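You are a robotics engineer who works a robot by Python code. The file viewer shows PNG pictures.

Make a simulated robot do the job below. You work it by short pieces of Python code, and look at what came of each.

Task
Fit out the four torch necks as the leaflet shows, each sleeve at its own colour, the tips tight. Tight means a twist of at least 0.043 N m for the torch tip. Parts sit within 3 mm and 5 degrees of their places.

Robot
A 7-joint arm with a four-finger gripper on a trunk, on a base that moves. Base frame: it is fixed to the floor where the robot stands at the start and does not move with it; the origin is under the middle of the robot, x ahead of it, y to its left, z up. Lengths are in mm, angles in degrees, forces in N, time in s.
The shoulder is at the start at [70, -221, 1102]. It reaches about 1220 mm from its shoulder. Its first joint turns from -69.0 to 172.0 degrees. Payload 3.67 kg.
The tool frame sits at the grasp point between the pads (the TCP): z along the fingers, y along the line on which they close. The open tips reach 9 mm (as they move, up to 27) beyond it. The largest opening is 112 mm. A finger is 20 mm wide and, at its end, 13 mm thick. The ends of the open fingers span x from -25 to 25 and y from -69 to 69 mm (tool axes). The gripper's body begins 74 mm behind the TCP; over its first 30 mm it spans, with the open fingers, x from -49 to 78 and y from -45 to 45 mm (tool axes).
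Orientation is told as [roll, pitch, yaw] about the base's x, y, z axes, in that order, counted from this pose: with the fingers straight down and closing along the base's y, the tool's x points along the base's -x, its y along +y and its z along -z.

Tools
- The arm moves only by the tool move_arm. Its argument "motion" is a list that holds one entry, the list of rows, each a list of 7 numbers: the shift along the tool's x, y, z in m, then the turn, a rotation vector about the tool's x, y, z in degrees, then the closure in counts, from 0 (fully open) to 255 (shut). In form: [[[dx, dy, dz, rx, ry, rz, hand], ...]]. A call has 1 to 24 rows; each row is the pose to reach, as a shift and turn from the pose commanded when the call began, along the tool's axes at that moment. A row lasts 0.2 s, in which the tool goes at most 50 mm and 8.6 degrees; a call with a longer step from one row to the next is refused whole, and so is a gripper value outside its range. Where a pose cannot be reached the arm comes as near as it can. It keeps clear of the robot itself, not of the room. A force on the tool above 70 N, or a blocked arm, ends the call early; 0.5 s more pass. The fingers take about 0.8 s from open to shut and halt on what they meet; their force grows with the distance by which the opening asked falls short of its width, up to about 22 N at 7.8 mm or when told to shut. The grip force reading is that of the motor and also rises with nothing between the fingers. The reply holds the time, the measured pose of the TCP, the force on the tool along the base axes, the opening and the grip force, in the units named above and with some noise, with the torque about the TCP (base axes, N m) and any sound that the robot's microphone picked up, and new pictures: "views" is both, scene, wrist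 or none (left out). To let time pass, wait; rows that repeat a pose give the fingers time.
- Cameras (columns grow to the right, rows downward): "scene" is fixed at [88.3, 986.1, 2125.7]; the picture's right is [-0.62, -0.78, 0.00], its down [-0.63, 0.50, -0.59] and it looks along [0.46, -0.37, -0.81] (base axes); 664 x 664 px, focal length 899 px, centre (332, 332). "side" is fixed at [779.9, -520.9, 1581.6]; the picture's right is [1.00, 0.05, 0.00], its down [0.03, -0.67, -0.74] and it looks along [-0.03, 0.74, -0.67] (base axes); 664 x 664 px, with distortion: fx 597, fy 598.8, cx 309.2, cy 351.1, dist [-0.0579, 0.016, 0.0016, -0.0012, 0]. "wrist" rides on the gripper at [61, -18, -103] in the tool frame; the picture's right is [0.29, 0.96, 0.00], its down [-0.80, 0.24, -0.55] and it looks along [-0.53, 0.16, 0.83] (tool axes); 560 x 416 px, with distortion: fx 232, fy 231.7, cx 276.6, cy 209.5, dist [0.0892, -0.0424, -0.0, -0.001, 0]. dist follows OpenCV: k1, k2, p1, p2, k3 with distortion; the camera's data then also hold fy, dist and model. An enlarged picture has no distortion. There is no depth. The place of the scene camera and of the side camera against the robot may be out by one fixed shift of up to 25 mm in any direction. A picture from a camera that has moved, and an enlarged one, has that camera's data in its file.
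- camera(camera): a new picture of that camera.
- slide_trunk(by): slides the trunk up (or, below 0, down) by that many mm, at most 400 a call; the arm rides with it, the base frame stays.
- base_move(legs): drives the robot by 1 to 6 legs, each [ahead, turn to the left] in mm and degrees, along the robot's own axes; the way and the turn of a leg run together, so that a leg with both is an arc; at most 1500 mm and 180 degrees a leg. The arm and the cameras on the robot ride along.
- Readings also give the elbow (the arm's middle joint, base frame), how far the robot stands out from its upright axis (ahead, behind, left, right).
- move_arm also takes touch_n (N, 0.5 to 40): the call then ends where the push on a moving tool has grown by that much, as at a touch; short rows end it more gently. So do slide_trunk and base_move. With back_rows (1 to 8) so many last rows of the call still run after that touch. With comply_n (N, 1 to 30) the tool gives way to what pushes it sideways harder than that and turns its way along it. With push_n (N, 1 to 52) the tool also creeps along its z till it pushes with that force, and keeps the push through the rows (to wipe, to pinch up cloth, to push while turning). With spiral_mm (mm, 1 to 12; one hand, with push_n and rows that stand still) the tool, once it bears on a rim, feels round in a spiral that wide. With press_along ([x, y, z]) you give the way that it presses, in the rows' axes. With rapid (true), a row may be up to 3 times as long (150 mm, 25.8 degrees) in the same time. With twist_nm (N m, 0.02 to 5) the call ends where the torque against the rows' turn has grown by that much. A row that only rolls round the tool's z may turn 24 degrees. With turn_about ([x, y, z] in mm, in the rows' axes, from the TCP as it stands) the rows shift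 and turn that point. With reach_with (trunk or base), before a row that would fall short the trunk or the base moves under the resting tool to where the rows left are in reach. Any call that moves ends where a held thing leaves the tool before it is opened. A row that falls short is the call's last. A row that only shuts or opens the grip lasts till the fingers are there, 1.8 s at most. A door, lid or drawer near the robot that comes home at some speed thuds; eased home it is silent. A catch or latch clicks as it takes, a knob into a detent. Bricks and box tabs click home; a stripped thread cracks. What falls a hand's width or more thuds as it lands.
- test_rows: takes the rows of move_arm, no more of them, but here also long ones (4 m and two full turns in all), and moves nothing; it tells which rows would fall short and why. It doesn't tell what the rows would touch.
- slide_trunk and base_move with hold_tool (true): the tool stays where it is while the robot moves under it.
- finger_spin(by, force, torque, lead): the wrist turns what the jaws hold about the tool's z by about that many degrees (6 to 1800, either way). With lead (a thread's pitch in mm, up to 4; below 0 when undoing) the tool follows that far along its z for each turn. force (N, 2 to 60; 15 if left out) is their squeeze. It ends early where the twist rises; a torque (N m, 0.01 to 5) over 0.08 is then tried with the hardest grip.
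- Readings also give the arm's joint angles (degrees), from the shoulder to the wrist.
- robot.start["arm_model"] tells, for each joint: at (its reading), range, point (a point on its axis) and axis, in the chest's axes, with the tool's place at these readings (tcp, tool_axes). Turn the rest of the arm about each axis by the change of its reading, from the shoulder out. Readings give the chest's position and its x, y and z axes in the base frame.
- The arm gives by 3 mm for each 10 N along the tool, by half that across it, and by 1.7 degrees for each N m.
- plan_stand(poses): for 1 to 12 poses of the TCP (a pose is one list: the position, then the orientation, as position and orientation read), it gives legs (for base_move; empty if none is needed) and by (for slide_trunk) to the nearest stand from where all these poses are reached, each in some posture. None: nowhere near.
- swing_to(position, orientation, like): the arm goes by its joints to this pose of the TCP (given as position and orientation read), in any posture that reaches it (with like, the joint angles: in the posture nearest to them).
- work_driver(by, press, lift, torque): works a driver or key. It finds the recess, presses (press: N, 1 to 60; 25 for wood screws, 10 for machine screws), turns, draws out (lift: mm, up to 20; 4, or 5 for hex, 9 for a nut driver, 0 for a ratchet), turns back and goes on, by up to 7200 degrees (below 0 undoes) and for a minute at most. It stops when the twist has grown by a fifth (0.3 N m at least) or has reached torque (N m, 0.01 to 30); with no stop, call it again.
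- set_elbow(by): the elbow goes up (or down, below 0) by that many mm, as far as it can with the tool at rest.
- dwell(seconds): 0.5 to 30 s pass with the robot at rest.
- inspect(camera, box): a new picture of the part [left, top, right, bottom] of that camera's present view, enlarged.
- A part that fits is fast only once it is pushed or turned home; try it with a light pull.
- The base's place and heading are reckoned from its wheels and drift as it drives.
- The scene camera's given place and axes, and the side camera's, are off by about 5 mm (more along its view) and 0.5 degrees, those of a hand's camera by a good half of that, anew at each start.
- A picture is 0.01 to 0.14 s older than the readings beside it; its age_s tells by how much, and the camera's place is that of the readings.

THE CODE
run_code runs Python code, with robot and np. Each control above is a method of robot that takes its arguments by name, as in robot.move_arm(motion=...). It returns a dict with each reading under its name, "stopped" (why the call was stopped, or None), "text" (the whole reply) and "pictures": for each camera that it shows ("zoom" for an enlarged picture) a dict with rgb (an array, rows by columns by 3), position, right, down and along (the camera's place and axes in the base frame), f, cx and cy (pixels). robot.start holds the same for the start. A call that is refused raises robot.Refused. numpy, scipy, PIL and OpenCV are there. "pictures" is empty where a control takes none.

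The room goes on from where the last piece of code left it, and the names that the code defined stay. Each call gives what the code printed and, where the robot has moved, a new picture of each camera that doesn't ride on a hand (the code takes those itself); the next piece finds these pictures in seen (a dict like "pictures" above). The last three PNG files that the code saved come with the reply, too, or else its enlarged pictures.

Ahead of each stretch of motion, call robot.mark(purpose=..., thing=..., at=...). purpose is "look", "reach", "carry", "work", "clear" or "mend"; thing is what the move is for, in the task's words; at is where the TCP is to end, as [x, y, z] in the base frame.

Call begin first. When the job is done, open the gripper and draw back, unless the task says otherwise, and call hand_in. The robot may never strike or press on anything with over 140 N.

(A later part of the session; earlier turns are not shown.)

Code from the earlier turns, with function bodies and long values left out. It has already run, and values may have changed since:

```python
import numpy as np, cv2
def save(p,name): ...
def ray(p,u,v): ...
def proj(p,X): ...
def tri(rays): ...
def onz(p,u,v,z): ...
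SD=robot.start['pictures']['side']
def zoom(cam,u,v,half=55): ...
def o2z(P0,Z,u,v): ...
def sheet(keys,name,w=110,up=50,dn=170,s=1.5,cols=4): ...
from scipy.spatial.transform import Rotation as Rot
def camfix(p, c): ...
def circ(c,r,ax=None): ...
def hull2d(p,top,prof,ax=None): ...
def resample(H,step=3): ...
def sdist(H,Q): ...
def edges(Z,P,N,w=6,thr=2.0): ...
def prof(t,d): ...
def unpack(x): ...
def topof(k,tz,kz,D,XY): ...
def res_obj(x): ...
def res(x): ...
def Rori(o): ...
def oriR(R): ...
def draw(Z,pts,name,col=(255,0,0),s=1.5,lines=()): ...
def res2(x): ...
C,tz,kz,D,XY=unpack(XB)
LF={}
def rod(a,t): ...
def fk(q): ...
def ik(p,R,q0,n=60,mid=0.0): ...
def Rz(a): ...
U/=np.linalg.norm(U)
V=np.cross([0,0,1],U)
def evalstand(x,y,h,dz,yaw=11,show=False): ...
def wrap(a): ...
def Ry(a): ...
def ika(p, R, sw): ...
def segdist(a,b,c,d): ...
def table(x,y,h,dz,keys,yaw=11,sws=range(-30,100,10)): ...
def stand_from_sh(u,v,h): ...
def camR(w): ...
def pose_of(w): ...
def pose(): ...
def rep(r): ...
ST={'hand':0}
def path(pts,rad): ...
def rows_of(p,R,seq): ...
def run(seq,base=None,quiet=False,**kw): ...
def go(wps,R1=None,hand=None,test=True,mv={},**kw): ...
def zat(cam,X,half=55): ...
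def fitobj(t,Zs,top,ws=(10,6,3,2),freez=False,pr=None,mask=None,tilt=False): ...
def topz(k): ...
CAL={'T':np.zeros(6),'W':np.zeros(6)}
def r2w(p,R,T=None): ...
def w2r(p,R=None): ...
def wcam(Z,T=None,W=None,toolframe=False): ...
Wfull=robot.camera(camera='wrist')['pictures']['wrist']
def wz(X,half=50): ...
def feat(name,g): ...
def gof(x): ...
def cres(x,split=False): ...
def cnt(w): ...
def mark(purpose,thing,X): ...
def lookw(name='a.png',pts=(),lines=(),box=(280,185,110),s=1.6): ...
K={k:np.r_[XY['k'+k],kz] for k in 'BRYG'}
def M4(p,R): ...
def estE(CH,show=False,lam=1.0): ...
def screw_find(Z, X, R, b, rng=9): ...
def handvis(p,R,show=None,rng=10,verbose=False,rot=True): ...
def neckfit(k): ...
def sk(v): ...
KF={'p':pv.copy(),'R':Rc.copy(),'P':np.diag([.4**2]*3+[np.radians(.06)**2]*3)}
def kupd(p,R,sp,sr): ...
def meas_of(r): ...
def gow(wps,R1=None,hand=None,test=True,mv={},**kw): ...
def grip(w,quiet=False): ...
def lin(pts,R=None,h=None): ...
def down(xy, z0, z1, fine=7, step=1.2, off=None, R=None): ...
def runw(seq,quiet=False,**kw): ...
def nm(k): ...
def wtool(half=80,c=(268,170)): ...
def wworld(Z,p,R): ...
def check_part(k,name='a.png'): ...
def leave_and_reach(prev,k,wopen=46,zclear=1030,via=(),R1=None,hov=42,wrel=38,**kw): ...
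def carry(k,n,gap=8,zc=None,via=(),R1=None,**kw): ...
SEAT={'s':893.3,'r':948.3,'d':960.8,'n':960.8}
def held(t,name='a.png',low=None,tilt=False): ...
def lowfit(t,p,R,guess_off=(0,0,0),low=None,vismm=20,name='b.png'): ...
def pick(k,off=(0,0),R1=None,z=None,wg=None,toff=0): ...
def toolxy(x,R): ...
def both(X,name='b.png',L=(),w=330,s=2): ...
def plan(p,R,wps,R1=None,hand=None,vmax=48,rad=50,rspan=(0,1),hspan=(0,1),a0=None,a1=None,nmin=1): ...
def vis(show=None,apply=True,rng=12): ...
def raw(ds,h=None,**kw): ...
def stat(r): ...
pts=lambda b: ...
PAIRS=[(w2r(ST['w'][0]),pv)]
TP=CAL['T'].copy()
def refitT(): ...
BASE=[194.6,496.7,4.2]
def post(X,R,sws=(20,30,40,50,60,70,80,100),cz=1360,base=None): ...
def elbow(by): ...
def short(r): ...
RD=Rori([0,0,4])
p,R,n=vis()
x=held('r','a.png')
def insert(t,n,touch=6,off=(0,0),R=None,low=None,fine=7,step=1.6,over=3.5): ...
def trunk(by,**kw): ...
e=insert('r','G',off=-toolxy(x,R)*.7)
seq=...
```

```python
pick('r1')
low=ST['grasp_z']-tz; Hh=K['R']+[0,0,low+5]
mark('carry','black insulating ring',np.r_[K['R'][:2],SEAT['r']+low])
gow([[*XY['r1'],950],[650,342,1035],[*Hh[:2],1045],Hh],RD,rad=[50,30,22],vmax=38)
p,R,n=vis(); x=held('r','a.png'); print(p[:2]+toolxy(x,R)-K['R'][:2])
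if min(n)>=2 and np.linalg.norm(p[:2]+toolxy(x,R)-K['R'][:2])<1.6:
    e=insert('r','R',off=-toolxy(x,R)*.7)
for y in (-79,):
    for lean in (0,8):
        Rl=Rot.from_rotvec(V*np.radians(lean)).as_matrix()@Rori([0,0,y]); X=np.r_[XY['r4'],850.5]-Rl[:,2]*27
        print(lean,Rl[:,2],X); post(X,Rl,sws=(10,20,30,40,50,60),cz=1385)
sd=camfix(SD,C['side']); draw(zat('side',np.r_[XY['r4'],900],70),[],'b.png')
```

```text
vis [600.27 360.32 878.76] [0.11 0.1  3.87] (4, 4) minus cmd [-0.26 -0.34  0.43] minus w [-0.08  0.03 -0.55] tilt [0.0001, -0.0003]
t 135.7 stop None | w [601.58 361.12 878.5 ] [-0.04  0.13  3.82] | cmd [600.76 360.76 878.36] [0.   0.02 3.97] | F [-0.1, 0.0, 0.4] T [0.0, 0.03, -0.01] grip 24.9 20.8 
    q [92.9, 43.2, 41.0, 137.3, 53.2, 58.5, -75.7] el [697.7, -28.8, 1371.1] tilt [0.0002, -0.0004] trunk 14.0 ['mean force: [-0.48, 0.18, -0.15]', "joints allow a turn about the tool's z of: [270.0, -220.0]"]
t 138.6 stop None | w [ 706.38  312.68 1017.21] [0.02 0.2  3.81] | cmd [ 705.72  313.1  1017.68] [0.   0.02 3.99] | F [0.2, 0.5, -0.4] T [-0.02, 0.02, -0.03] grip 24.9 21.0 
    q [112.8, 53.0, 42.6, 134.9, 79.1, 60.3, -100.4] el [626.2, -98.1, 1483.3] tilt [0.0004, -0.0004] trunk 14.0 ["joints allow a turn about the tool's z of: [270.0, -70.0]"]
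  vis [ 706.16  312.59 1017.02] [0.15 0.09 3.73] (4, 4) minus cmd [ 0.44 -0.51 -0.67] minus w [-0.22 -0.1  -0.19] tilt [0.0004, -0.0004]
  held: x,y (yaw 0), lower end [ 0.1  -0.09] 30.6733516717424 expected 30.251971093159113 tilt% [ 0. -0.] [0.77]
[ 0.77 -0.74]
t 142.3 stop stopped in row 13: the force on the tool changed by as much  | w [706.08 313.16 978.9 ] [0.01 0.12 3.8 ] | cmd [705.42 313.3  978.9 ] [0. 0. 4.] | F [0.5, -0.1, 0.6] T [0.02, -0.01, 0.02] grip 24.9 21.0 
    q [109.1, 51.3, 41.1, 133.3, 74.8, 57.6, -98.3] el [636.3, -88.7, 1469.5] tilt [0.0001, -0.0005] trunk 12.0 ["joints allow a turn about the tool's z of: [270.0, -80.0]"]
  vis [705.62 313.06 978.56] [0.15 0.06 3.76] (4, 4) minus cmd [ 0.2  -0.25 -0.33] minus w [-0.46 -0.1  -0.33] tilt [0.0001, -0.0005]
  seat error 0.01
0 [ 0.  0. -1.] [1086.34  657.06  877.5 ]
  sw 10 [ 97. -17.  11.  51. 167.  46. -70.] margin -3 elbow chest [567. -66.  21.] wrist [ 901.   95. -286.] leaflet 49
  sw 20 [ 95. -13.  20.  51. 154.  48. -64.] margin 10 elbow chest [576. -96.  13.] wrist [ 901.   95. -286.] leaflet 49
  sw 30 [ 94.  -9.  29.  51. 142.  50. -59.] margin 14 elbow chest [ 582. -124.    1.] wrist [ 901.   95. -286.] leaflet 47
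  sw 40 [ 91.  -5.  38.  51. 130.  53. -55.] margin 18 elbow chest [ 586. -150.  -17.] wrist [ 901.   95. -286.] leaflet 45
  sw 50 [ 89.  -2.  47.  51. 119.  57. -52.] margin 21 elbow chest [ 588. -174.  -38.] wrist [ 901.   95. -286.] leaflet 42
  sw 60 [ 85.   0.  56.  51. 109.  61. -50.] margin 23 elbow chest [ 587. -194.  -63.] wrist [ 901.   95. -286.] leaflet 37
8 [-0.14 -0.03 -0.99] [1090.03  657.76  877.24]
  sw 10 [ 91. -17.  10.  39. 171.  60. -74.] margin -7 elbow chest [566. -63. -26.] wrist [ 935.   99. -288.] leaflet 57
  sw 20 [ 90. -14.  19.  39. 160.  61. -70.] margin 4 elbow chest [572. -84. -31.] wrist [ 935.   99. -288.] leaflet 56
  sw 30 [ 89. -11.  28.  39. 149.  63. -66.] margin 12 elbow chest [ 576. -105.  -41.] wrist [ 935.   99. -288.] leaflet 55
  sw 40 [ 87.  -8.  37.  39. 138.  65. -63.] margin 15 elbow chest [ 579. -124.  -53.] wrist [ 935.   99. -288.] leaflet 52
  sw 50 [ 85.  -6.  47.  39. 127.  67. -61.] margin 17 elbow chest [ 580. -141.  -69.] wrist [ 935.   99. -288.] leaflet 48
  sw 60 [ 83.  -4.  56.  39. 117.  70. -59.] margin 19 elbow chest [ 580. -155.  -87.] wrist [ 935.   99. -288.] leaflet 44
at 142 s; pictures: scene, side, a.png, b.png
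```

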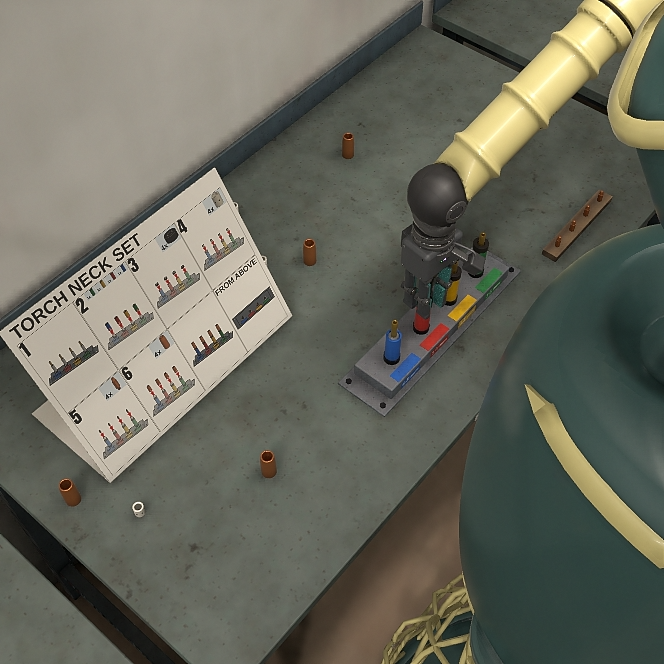

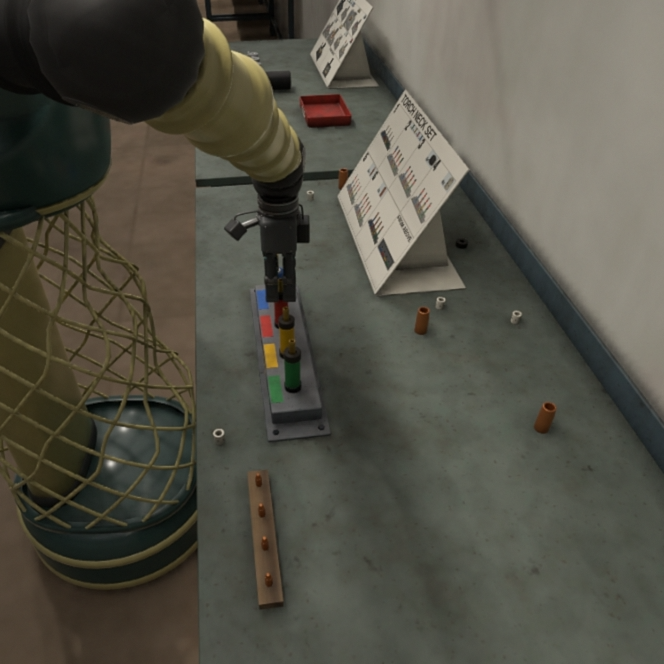

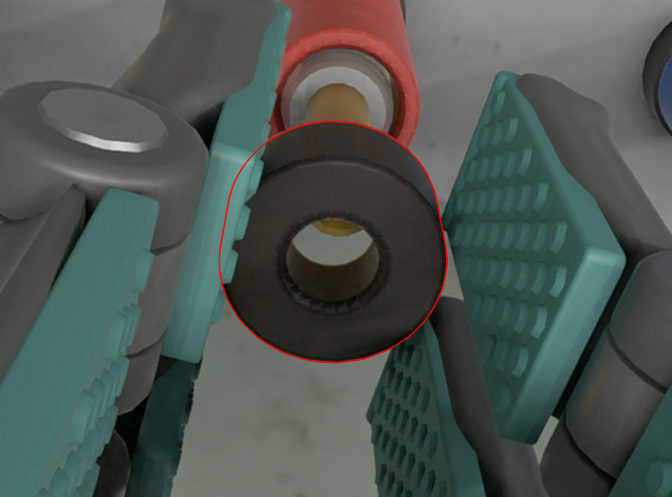

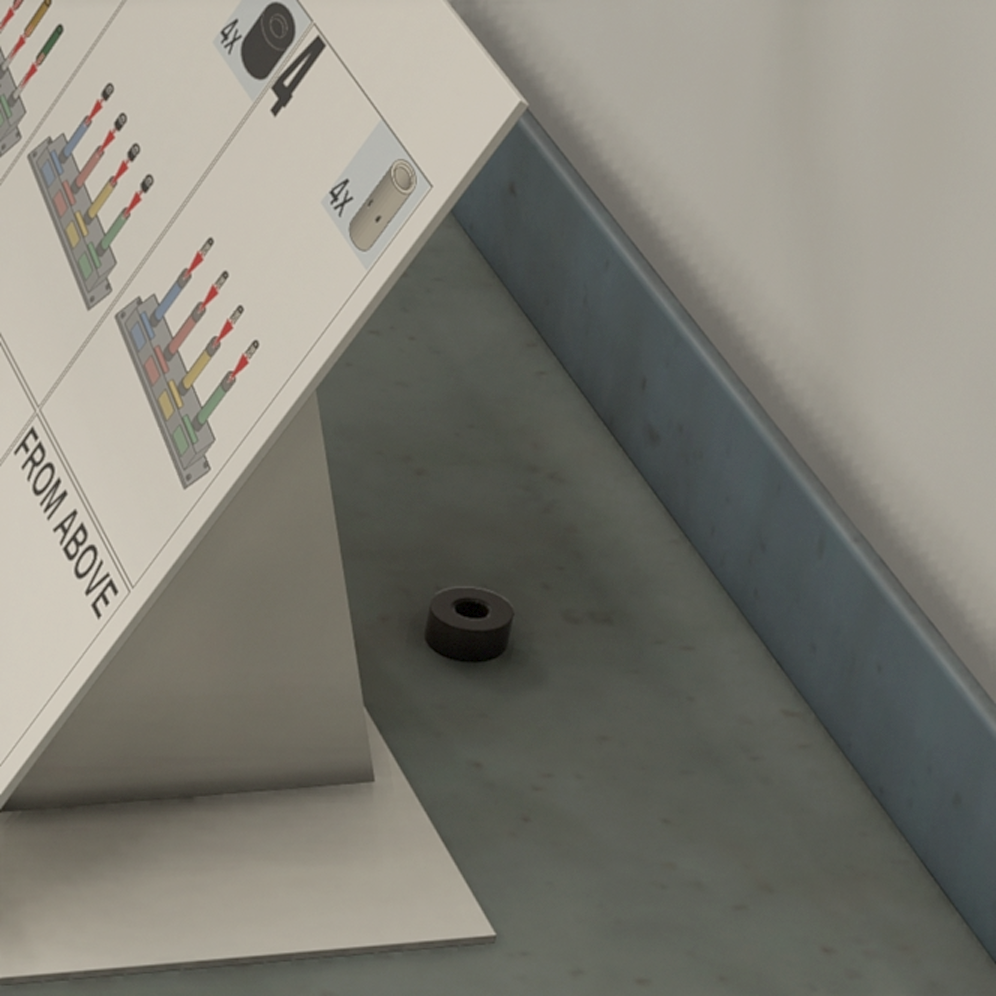

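```python
print('wall/upstand',U@onz(sd,590,368,tz),U@onz(sd,482,220,tz),'r4',U[:2]@XY['r4'],V[:2]@XY['r4'],'tn',U@LF['tn'][0],V@LF['tn'][0])
Z=zat('side',LF['tn'][0]); Z2=zat('scene',LF['tn'][0]); both(LF['tn'][0],'a.png',L=[(LF['tn'][0],[(1,0),(1,1)])])
for h in (35,45,55):
    for lean in (0,5):
        Rl=Rot.from_rotvec(V*np.radians(lean)).as_matrix()@Rori([0,0,-79]); X=np.r_[XY['r4'],850.5]-Rl[:,2]*27
        print('h',h,'lean',lean); post(X,Rl,sws=(20,40,60),cz=1385,base=[194.6,496.7,h])
print('over the top'); post([*XY['r4'],1170],Rori([0,0,-79]),sws=(20,40,60),cz=1385,base=[194.6,496.7,45])
```

```text
wall/upstand 1285.9149002297338 1280.1714104772202 r4 1190.0075496082618 442.4214294074854 tn 1101.0219459105076 279.44919588789287
h 35 lean 0
  sw 20 [106.  23.  13.  79. 144.  33. -53.] margin 20 elbow chest [ 540. -421.  102.] wrist [ 822. -380. -286.] leaflet 69
  sw 40 [101.  35.  31.  79. 117.  43. -39.] margin 47 elbow chest [ 506. -502.   55.] wrist [ 822. -380. -286.] leaflet 65
  sw 60 [ 91.  44.  54.  79.  99.  55. -34.] margin 60 elbow chest [ 466. -560.  -17.] wrist [ 822. -380. -286.] leaflet 56
h 35 lean 5
  sw 20 [105.  23.  13.  74. 150.  39. -60.] margin 14 elbow chest [ 544. -420.   89.] wrist [ 842. -389. -287.] leaflet 83
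  sw 40 [100.  34.  32.  74. 125.  48. -46.] margin 39 elbow chest [ 510. -496.   45.] wrist [ 842. -389. -287.] leaflet 79
  sw 60 [ 90.  42.  55.  74. 105.  59. -40.] margin 56 elbow chest [ 473. -551.  -23.] wrist [ 842. -389. -287.] leaflet 67
h 45 lean 0
  sw 20 [111.  35.   7.  85. 140.  29. -51.] margin 24 elbow chest [ 482. -518.  118.] wrist [ 744. -517. -286.] leaflet 73
  sw 40 [106.  48.  26.  85. 113.  41. -36.] margin 51 elbow chest [ 427. -595.   68.] wrist [ 744. -517. -286.] leaflet 69
  sw 60 [ 93.  58.  52.  85.  96.  54. -32.] margin 59 elbow chest [ 372. -646.   -8.] wrist [ 744. -517. -286.] leaflet 59
h 45 lean 5
  sw 20 [109.  35.   8.  81. 147.  36. -58.] margin 17 elbow chest [ 486. -517.  107.] wrist [ 762. -529. -287.] leaflet 88
  sw 40 [104.  47.  27.  81. 121.  45. -44.] margin 43 elbow chest [ 433. -591.   59.] wrist [ 762. -529. -287.] leaflet 83
  sw 60 [ 91.  57.  53.  81. 103.  58. -37.] margin 57 elbow chest [ 381. -640.  -14.] wrist [ 762. -529. -287.] leaflet 71
h 55 lean 0
  sw 20 [117.  47.  -1.  89. 136.  27. -49.] margin 28 elbow chest [ 403. -601.  130.] wrist [ 643. -638. -286.] leaflet 75
  sw 40 [114.  60.  16.  89. 110.  39. -35.] margin 54 elbow chest [ 328. -667.   77.] wrist [ 643. -638. -286.] leaflet 71
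  sw 60 [ 97.  72.  47.  89.  93.  54. -31.] margin 55 elbow chest [ 260. -707.   -2.] wrist [ 643. -638. -286.] leaflet 61
h 55 lean 5
  sw 20 [115.  47.   0.  85. 144.  33. -57.] margin 20 elbow chest [ 406. -601.  120.] wrist [ 658. -654. -287.] leaflet 91
  sw 40 [112.  60.  18.  85. 118.  44. -42.] margin 46 elbow chest [ 335. -665.   70.] wrist [ 658. -654. -287.] leaflet 86
  sw 60 [ 95.  71.  49.  85. 100.  57. -36.] margin 58 elbow chest [ 269. -703.   -8.] wrist [ 658. -654. -287.] leaflet 74
over the top
  sw 20 [141.  30.  -4.  94. 151.  45. -58.] margin 13 elbow chest [ 383. -486.  323.] wrist [ 744. -517.    6.] leaflet 293
  sw 40 [140.  44.  11.  94. 128.  55. -43.] margin 30 elbow chest [ 342. -579.  264.] wrist [ 744. -517.    6.] leaflet 293
  sw 60 [132.  57.  31.  94. 111.  68. -35.] margin 38 elbow chest [ 312. -649.  173.] wrist [ 744. -517.    6.] leaflet 293
at 142 s; pictures: a.png
```

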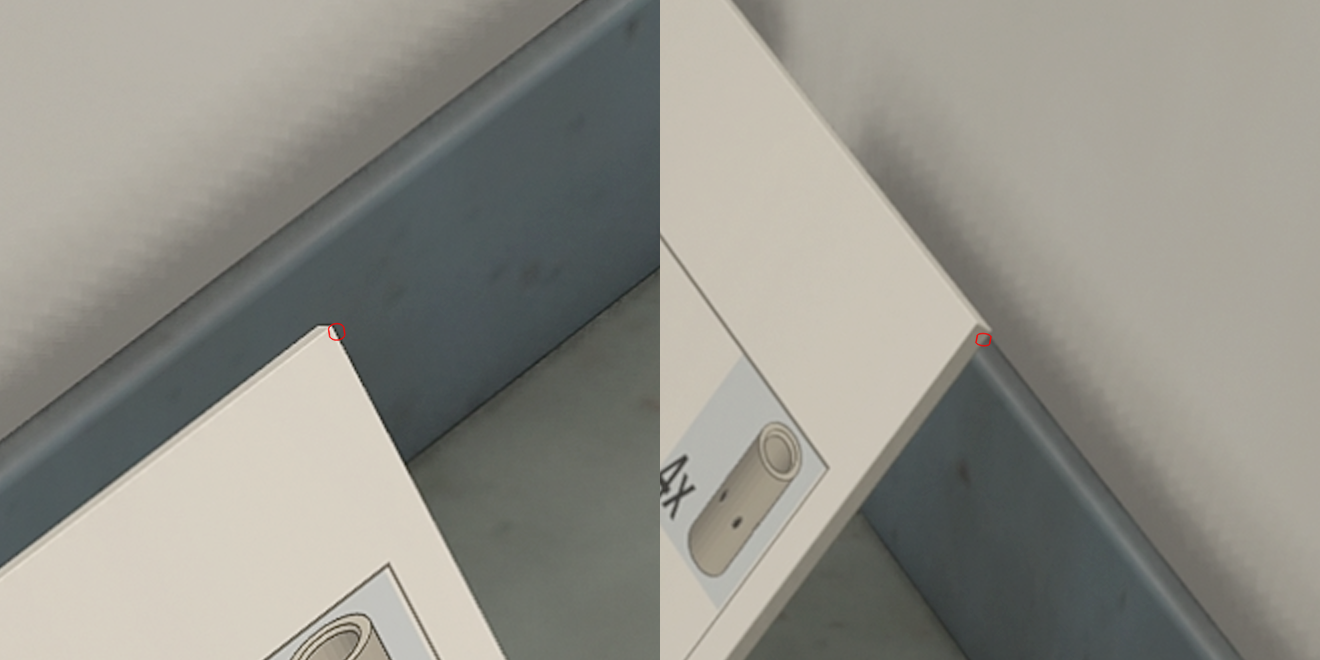

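```python
def base(legs,**kw):
    global PAIRS,TP,BASE
    h0=np.array(ST['r']['robot x, y, heading']); r=robot.base_move(legs=legs,**kw); ST['r']=r; ST['w']=meas_of(r)
    pw=r2w(*pose()); ST['w']=((ST['w'][0]+pw[0])/2,Rot.from_matrix([ST['w'][1],pw[1]]).mean().as_matrix())
    yaw=oriR(ST['w'][1])[2]-oriR(KF['R'])[2]; KF['R']=Rz(yaw)@KF['R']; KF['p']=np.r_[ST['w'][0][:2],KF['p'][2]]
    KF['P']=np.diag([9,9,.5,np.radians(.08)**2,np.radians(.08)**2,np.radians(.3)**2]); PAIRS=[]; TP=CAL['T'].copy()
    c=r['chest position']; BASE=[c[0],c[1],np.degrees(np.arctan2(r['chest axes'][0][1],r['chest axes'][0][0]))]
    short(r); print(r['robot x, y, heading'],BASE); return r
mark('clear','black insulating ring',np.r_[K['R'][:2],1050]); grip(40,quiet=True)
gow([np.r_[KF['p'][:2],1050]],RD,a0=10,a1=10)
mark('reach','black insulating ring',np.r_[XY['r4'],879])
base([[0,34]])
p,R,n=vis(rng=22,show='a.png')
```

```text
t 144.2 stop None | w [ 703.7   312.64 1049.12] [0.1  0.11 3.84] | cmd [ 705.2   313.07 1049.68] [ 0.01 -0.    3.99] | F [-0.2, 0.3, -0.4] T [0.0, 0.0, -0.01] grip 40.0 0.1 
    q [116.2, 53.8, 43.2, 136.2, 82.5, 61.8, -101.6] el [612.1, -101.3, 1502.2] tilt [0.0, -0.0007] trunk 12.0 ["joints allow a turn about the tool's z of: [270.0, -70.0]"]
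t 146.3 stop None | w [ 721.47  630.04 1049.04] [ 0.2   0.03 38.18] | cmd [ 721.47  630.04 1049.68] [ 0.01 -0.   38.18] | F [0.7, -0.2, 0.7] T [0.03, -0.01, 0.01] grip 40.0 0.0 
    q [116.3, 53.8, 43.1, 136.2, 82.6, 61.7, -102.1] el [874.5, 232.6, 1504.7] tilt [0.0005, -0.001] trunk 10.0 []
[190.6, 495.0, 37.8] [193.5, 495.1, np.float64(37.92423185754189)]
  vis [ 719.77  632.94 1049.7 ] [ 0.22 -0.01 37.98] (4, 4) minus cmd [-1.7   2.89  0.02] minus w [-1.7   2.89  0.66] tilt [0.0005, -0.001]
at 146 s; pictures: scene, side, a.png
```

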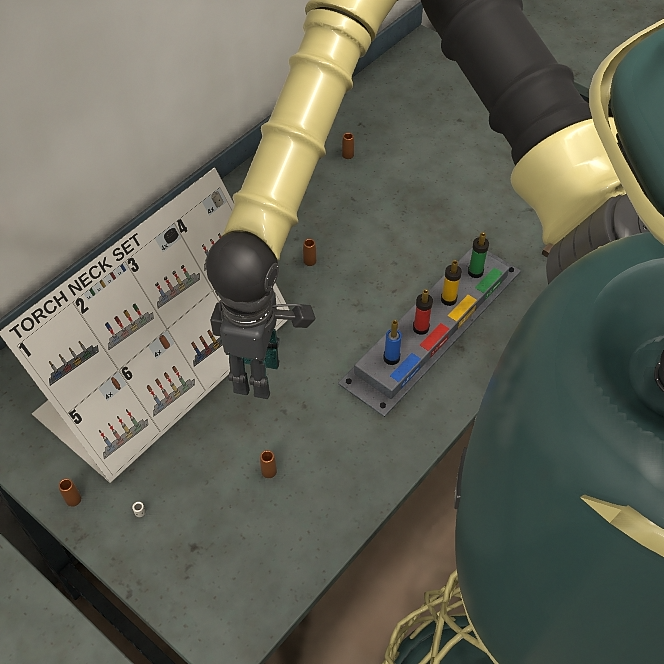

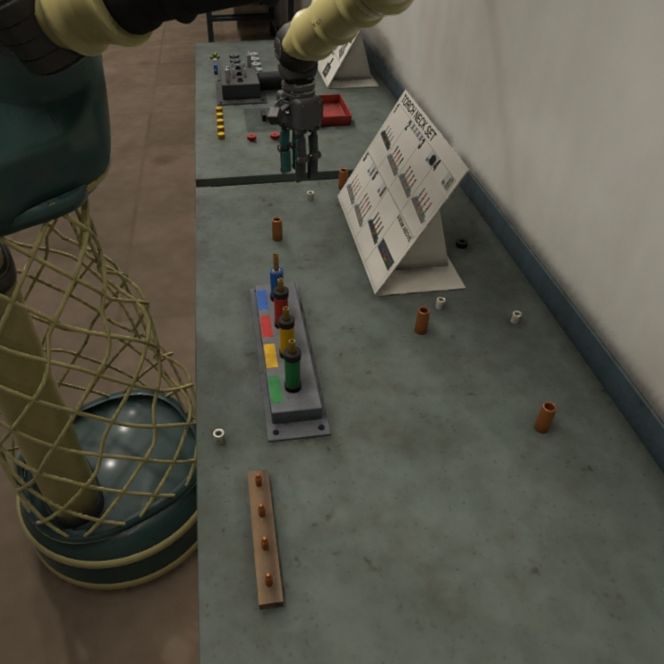

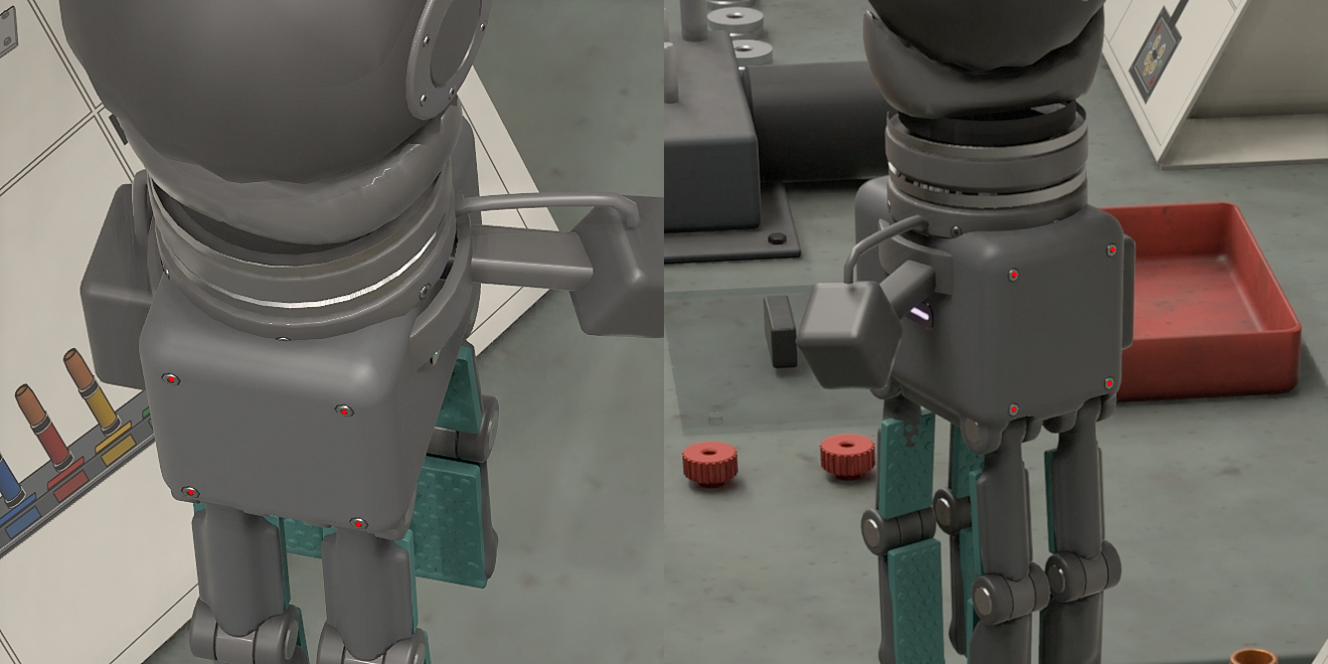

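```python
KF['p']=p.copy()
R4=Rot.from_rotvec(V*np.radians(4)).as_matrix()@Rori([0,0,-79]); G4=np.r_[XY['r4'],852.3]-R4[:,2]*27; print(G4)
r=gow([[900,640,1185],[*G4[:2],1185],[*G4[:2],1060]],R4,hand=cnt(46),rad=[80,55],vmax=32,rspan=(.03,.82))
def clear(r):
    q=np.array(r['joint angles']); CA=np.array(r['chest axes']).T; cp=np.array(r['chest position']); pts=fk(q)[2]@CA.T+cp
    pts=np.array([r2w(a,np.eye(3))[0] for a in pts]); ax=fk(q)[3]@CA.T
    print('  forearm axis to leaflet edge',round(segdist(pts[5]-ax[4]*470,pts[5],LF['tn'][0],LF['tf'][0])),'wrist u',round(U@pts[5]),'wrist z',round(pts[5][2]),'chest z',cp[2])
clear(r); post(KF['p'],R4,sws=(30,40,50,60),cz=r['chest position'][2])
```

```text
[1088.19  657.41  879.23]
t 151.3 stop None | w [1087.8   658.74 1059.83] [ -4.03   0.16 -78.9 ] | cmd [1087.97  658.46 1059.89] [ -4.01   0.04 -78.88] | F [0.5, 0.3, -0.1] T [-0.02, -0.01, 0.0] grip 45.2 0.1 
    q [112.7, 48.3, 41.9, 85.6, 113.1, 64.2, -38.7] el [887.1, 283.3, 1496.4] tilt [0.0008, -0.0002] trunk 10.0 ["joints allow a turn about the tool's z of: [240.0, -130.0]"]
  forearm axis to leaflet edge 198 wrist u 1206 wrist z 1280 chest z 1381.8
  sw 30 [123.  32.  15.  86. 140.  49. -51.] margin 24 elbow chest [ 461. -491.  214.] wrist [ 820. -428. -101.] leaflet 199
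  sw 40 [121.  38.  24.  86. 129.  54. -45.] margin 35 elbow chest [ 446. -533.  183.] wrist [ 820. -428. -101.] leaflet 199
  sw 50 [116.  44.  34.  86. 119.  60. -41.] margin 45 elbow chest [ 431. -569.  145.] wrist [ 820. -428. -101.] leaflet 199
  sw 60 [110.  49.  46.  86. 111.  66. -37.] margin 49 elbow chest [ 417. -597.  101.] wrist [ 820. -428. -101.] leaflet 199
at 151 s; pictures: scene, side
```

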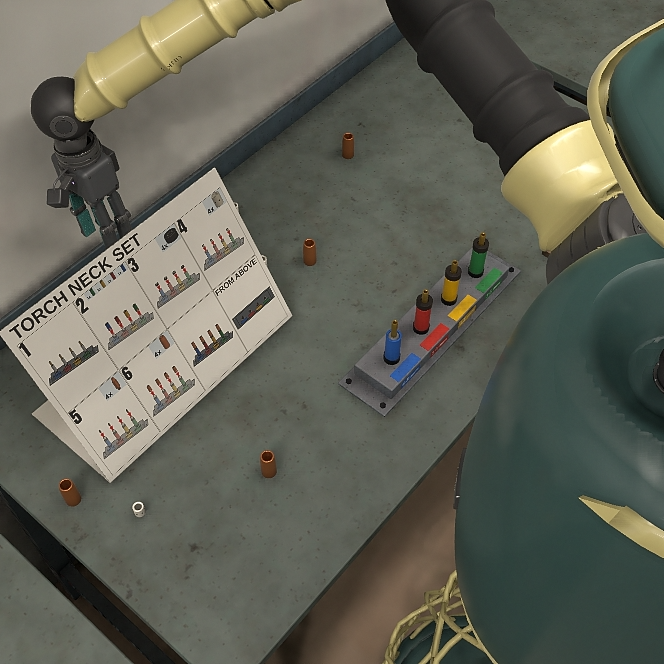

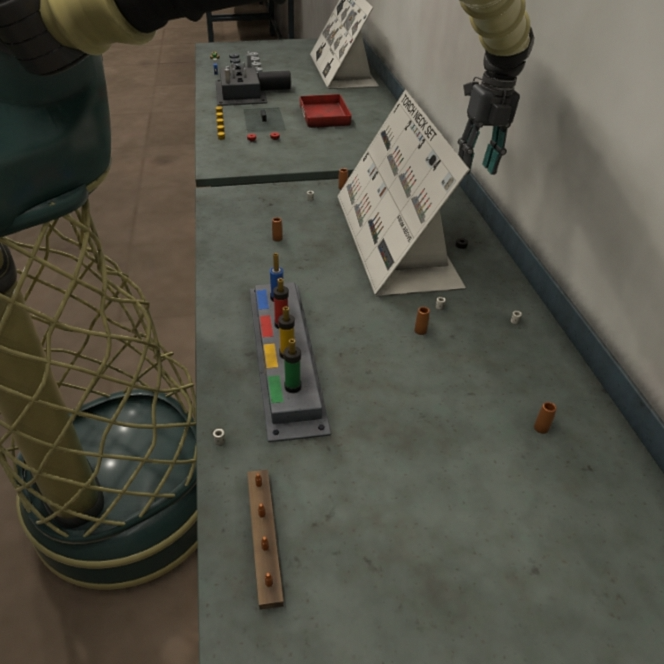

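```python
r=elbow(85)
r=gow([[*G4[:2],915]],R4,vmax=25); clear(r)
p,R=ST['w']; X=np.r_[XY['r4'],topz('r4')]; pr=prof('r',D['r'])
u=proj(wcam(Wfull,toolframe=True),R.T@(X-[0,0,6]-p)); Q=wworld(wtool(70,u),p,R); x,info,_,H=fitobj('r',[Q],X,ws=(14,8,4,2)); print(x[:3]-X,info)
x2,info,_,H=fitobj('r',[Q],x[:3],ws=(4,2),freez=True); print(x2[:3]-X,info)
draw(Q,[],'a.png',s=1,lines=[hull2d(Q,X,pr)])
draw(zat('side',np.r_[XY['r4'],1010],90),[],'b.png',s=1.3)
```

```text
t 152.8 stop None | w [1087.81  658.4  1060.33] [ -4.09   0.23 -78.91] | cmd [1087.97  658.46 1059.89] [ -4.01   0.04 -78.88] | F [0.6, -1.0, 0.1] T [0.03, 0.02, 0.0] grip 45.2 0.0 
    q [122.6, 35.3, 17.8, 85.6, 135.3, 50.8, -49.4] el [863.4, 369.9, 1585.3] tilt [0.0009, -0.0007] trunk 10.0 []
   tilt [0.0009, -0.0007] [-830.0, 10.0]
t 155.2 stop None | w [1087.66  657.79  913.61] [ -4.06   0.22 -78.89] | cmd [1087.93  657.67  914.45] [ -4.03   0.05 -78.97] | F [0.7, 1.2, -0.1] T [-0.05, 0.03, 0.02] grip 45.2 0.0 
    q [108.8, 33.8, 19.8, 79.7, 134.3, 42.6, -50.1] el [893.9, 405.4, 1490.8] tilt [0.0007, -0.0004] trunk 10.0 ["joints allow a turn about the tool's z of: [240.0, -130.0]"]
  forearm axis to leaflet edge 103 wrist u 1207 wrist z 1135 chest z 1380.9
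[-1.01 -1.44 -0.  ] [0.84]
[-0.93 -1.67 -0.62] [0.89]
at 155 s; pictures: scene, side, a.png, b.png
```

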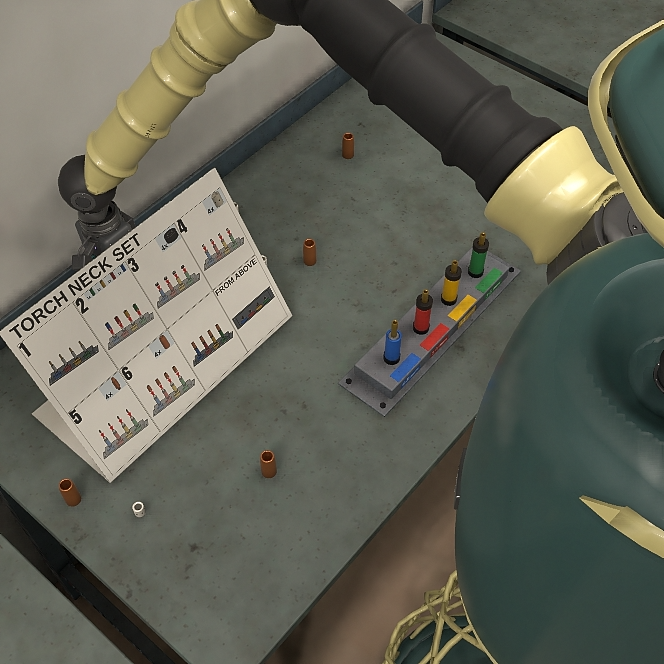

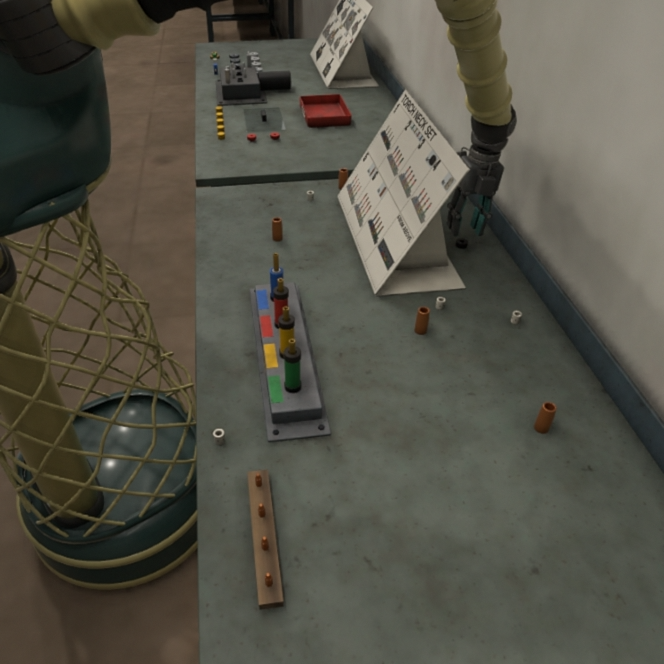

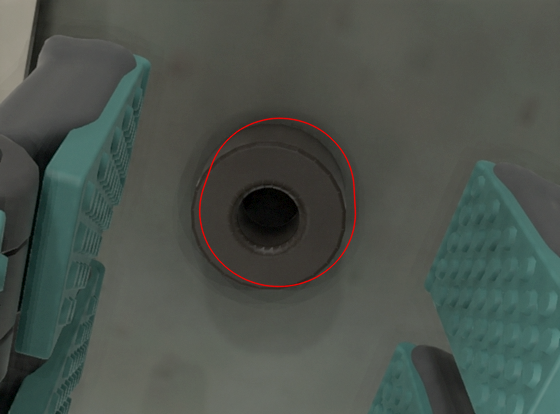

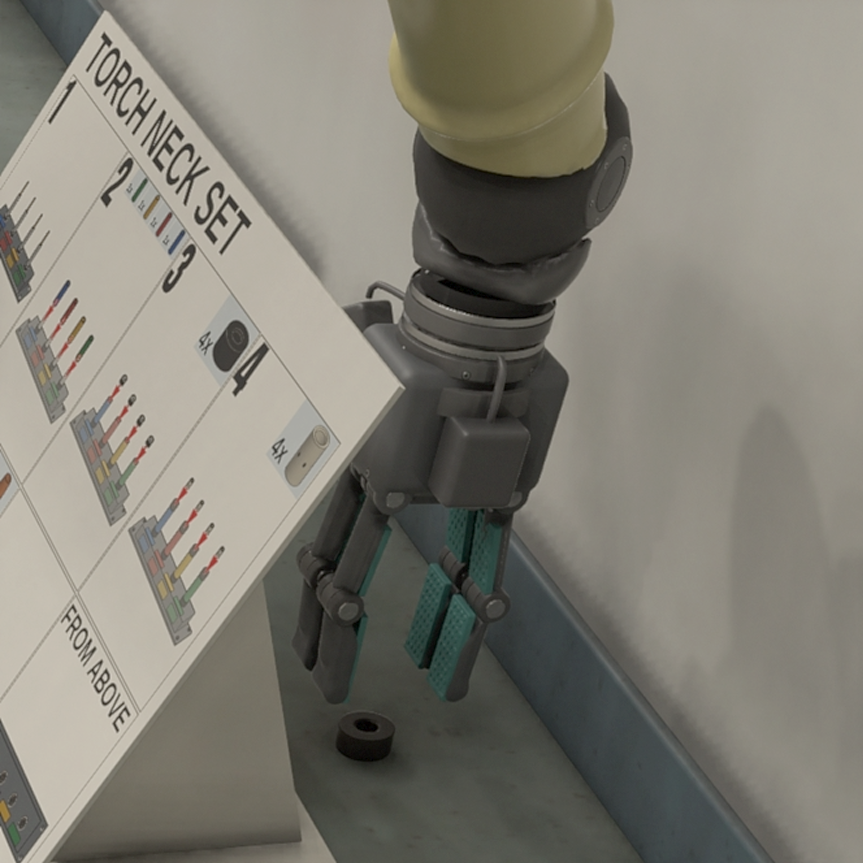

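```python
G4b=G4+[-1.0,-1.7,0]
r=gow([G4b+[0,0,20],G4b],R4,hand=cnt(37),a0=8,a1=4,rad=8,hspan=(.4,1)); clear(r)
def ringtool(R,p,X,t='r'):
    u=proj(wcam(Wfull,toolframe=True),R.T@(X-[0,0,6]-p)); Q=wworld(wtool(70,u),p,R); x,info,_,H=fitobj(t,[Q],X,ws=(10,6,3,2),freez=True)
    draw(Q,[],'a.png',s=1,lines=H); c=R.T@(x[:3]-[0,0,D[t][1]/2]-p); print('  middle in tool',c,info); return c
c=ringtool(KF['R'],KF['p'],X+[-1,-1.7,0])
if abs(c[0])<1.0: grip(15)
```

```text
t 157.1 stop None | w [1086.33  656.58  880.49] [ -3.92  -0.13 -78.8 ] | cmd [1086.97  656.02  879.59] [ -3.99   0.01 -78.95] | F [-0.8, -0.4, 0.1] T [-0.02, -0.02, 0.03] grip 37.0 0.1 
    q [105.2, 33.4, 20.6, 77.8, 133.5, 41.2, -49.9] el [897.1, 414.1, 1466.1] tilt [0.0004, -0.0001] trunk 10.0 ["joints allow a turn about the tool's z of: [240.0, -130.0]"]
  forearm axis to leaflet edge 84 wrist u 1204 wrist z 1100 chest z 1381.5
  middle in tool [-0.98  0.59 25.26] [0.82]
t 157.7 stop None | w [1086.97  655.74  879.93] [ -3.95  -0.17 -78.83] | cmd [1086.98  655.95  879.67] [ -3.98  -0.02 -78.93] | F [-0.2, -0.2, 1.4] T [-0.01, 0.01, 0.02] grip 25.3 20.8 
    q [105.2, 33.4, 20.6, 77.8, 133.5, 41.2, -49.9] el [897.2, 414.3, 1464.5] tilt [0.0005, -0.0003] trunk 10.0 ['mean force: [0.07, -0.47, 0.74]', "joints allow a turn about the tool's z of: [240.0, -130.0]"]
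at 158 s; pictures: scene, side, a.png
```

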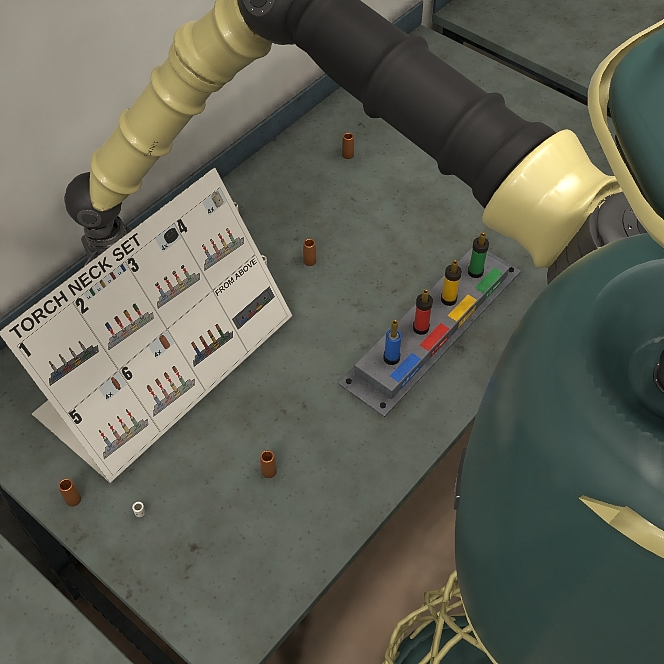

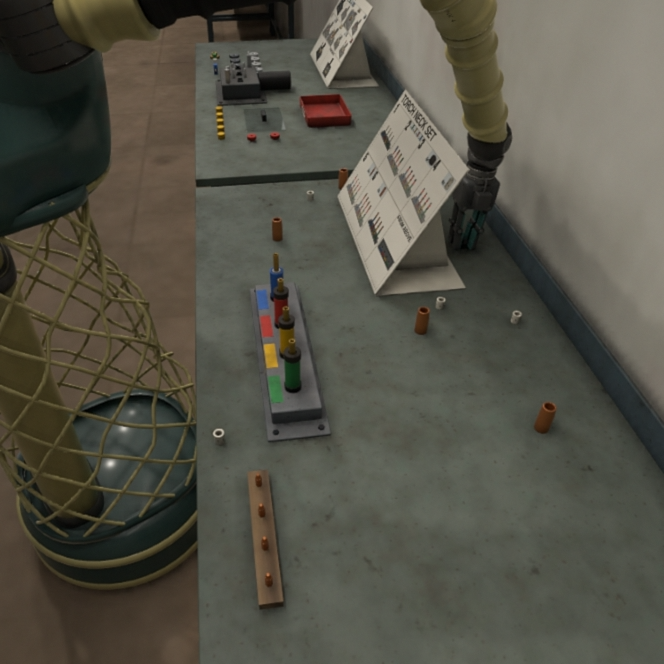

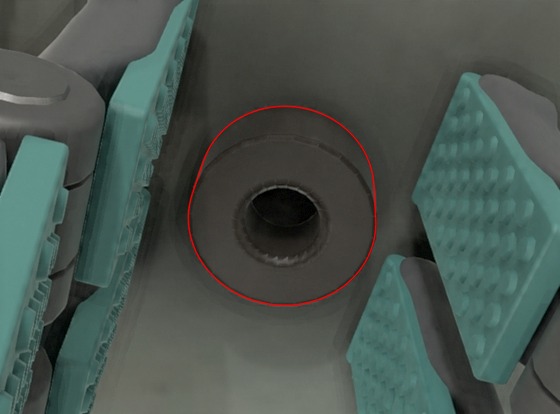

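```python
ST['grasp_z']=tz+31.4
mark('carry','black insulating ring',np.r_[K['B'][:2],SEAT['r']+31])
b=np.array([193.5,497.,0]); pre=b+Rz(37)@(np.r_[K['B'][:2],1050]-b); print(pre)
r=gow([[*KF['p'][:2],1190],[900,685,1190],pre],Rori([0,0,41]),rad=[55,90],vmax=36,rspan=(.36,.97))
x=held('r','a.png',tilt=True)
if not r['stopped']:
    base([[0,-37]]); p,R,n=vis(rng=22); KF['p']=p.copy()
```

```text
[ 653.58  712.2  1050.  ]
t 164.7 stop None | w [ 652.98  713.46 1048.74] [ 0.11  0.07 41.07] | cmd [ 653.41  712.62 1049.61] [-0.01 -0.   40.99] | F [0.3, -0.5, -0.5] T [-0.02, -0.04, -0.01] grip 25.3 20.4 
    q [126.6, 25.1, 31.5, 135.0, 89.3, 39.4, -90.5] el [829.4, 451.0, 1642.6] tilt [0.0003, -0.0003] trunk 10.0 ["joints allow a turn about the tool's z of: [260.0, -80.0]"]
  held: x,y (yaw 0), lower end [-0.02 -0.49] 30.58215913199919 expected 31.399999999999977 tilt% [-0.18 -5.22] [0.79]
t 166.9 stop None | w [ 687.95  394.5  1049.33] [-0.07  0.27  3.94] | cmd [ 687.95  394.5  1049.61] [-0.01 -0.    3.94] | F [0.5, -0.5, 0.3] T [0.01, -0.01, 0.0] grip 25.3 20.4 
    q [126.6, 25.0, 31.5, 135.0, 89.5, 39.5, -90.0] el [674.1, 84.1, 1642.1] tilt [0.0004, 0.0] trunk 10.0 []
[193.2, 499.2, 1.0] [194.0, 495.7, np.float64(1.1173495323943128)]
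  vis [ 689.47  390.42 1048.64] [0.14 0.1  3.74] (4, 4) minus cmd [ 1.52 -4.08 -0.97] minus w [ 1.52 -4.08 -0.69] tilt [0.0004, 0.0]
at 167 s; pictures: scene, side, a.png
```

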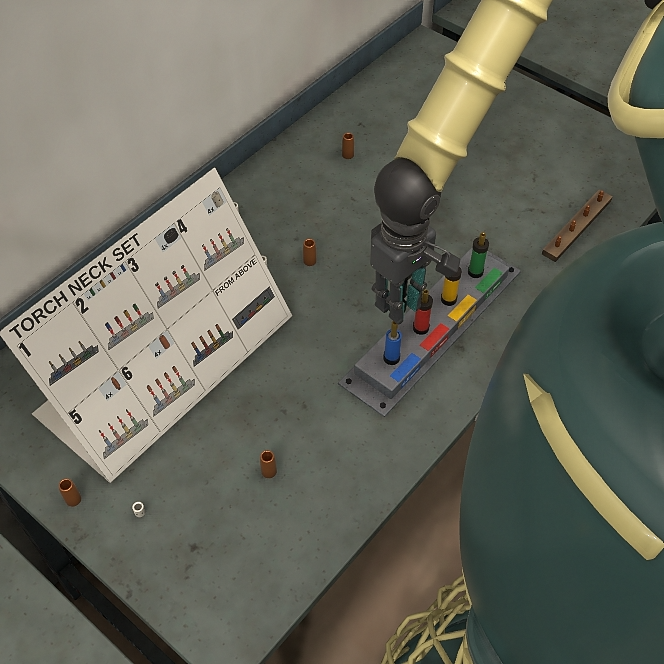

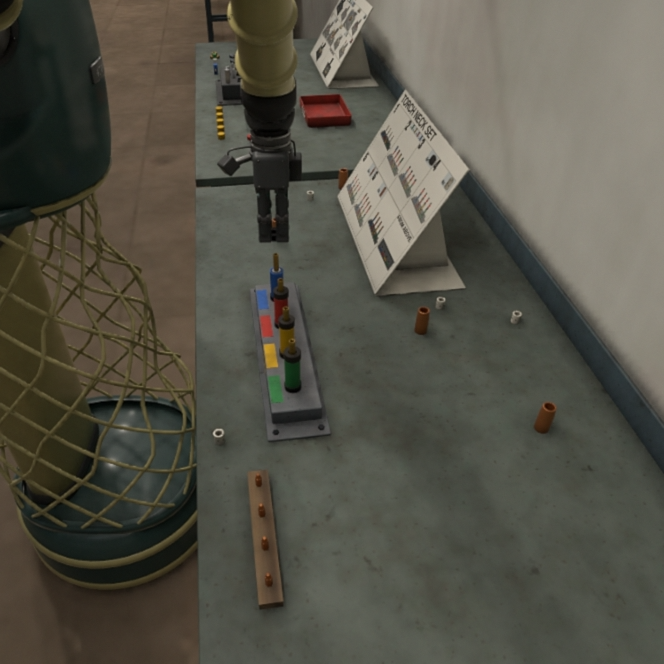

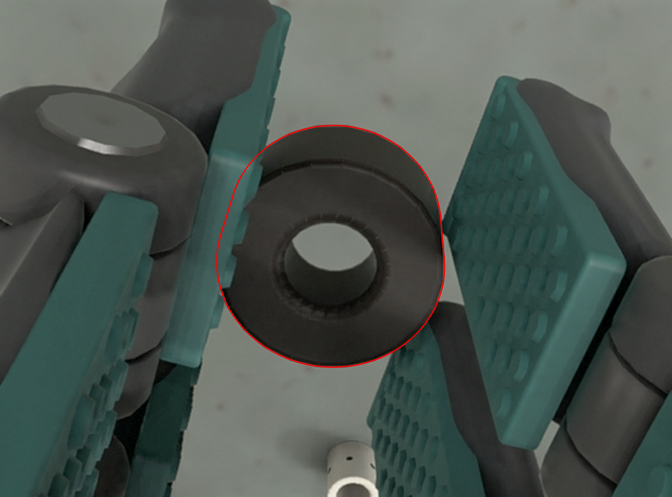

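```python
x0=held('r','a.png',tilt=False); x=held('r','a.png',tilt=True)
ax=np.array([-x[3]/100,x[4]/100,-1]); ax/=np.linalg.norm(ax); bt=np.array([-x[0],x[1],-x[2]])-ax*D['r'][1]; print(ax,bt)
def upright(Rb,ax):
    a=Rb@ax; v=np.cross(a,[0,0,1]); return Rot.from_rotvec(v/np.linalg.norm(v)*np.arcsin(np.linalg.norm(v))).as_matrix()@Rb
Rr=upright(RD,ax); off=-(Rr@bt); print(oriR(Rr),off)
Hh=K['B']+off+[0,0,5]
gow([Hh+[0,0,15],Hh],Rr,rad=8,a0=8,a1=3,rspan=(0,.6)); p,R,n=vis(); print(p+R@bt-K['B'])
if min(n)>=2 and np.linalg.norm((p+R@bt-K['B'])[:2])<1.6:
    e=insert('r','B',off=off[:2],R=Rr,low=off[2])
both(K['B']+[0,0,-20])
```

```text
held: x,y (yaw 0), lower end [-0.15 -0.17] 30.330345963919523 expected 31.399999999999977 tilt% [ 0. -0.] [0.61]
  held: x,y (yaw 0), lower end [-0.2  -0.56] 30.509464748252316 expected 31.399999999999977 tilt% [-1.8  -5.99] [0.76]
[ 0.02 -0.06 -1.  ] [-0.02  0.18 30.49]
[-3.43  1.03  3.97] [ 0.41  1.67 30.44]
t 168.4 stop None | w [ 690.27  393.08 1017.85] [-3.37  1.05  3.95] | cmd [ 690.61  393.42 1017.98] [-3.42  1.04  3.96] | F [0.7, -0.1, 0.2] T [0.0, 0.0, 0.03] grip 25.3 20.8 
    q [123.2, 21.2, 31.0, 133.0, 87.6, 40.5, -87.0] el [703.2, 115.3, 1621.6] tilt [0.0001, -0.0003] trunk 10.0 ["joints allow a turn about the tool's z of: [260.0, -80.0]"]
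  vis [ 690.22  393.33 1017.81] [-3.28  0.97  3.81] (4, 4) minus cmd [-0.39 -0.09 -0.17] minus w [-0.05  0.25 -0.04] tilt [0.0001, -0.0003]
[-0.62 -0.25  4.77]
t 171.8 stop stopped in row 12: the force on the tool changed by as much  | w [691.29 392.45 978.99] [-3.44  1.07  3.9 ] | cmd [690.86 393.66 978.99] [-3.43  1.03  3.97] | F [-0.7, 0.0, -0.5] T [-0.01, 0.01, 0.02] grip 25.3 20.1 
    q [119.0, 19.8, 29.7, 131.2, 82.2, 39.1, -83.1] el [722.0, 124.2, 1594.5] tilt [0.0002, -0.0003] trunk 10.0 ["joints allow a turn about the tool's z of: [260.0, -90.0]"]
  vis [690.6  393.05 978.83] [-3.27  0.99  3.82] (4, 4) minus cmd [-0.27 -0.61 -0.17] minus w [-0.69  0.59 -0.17] tilt [0.0002, -0.0003]
  seat error 0.09
at 172 s; pictures: scene, side, a.png, b.png
```

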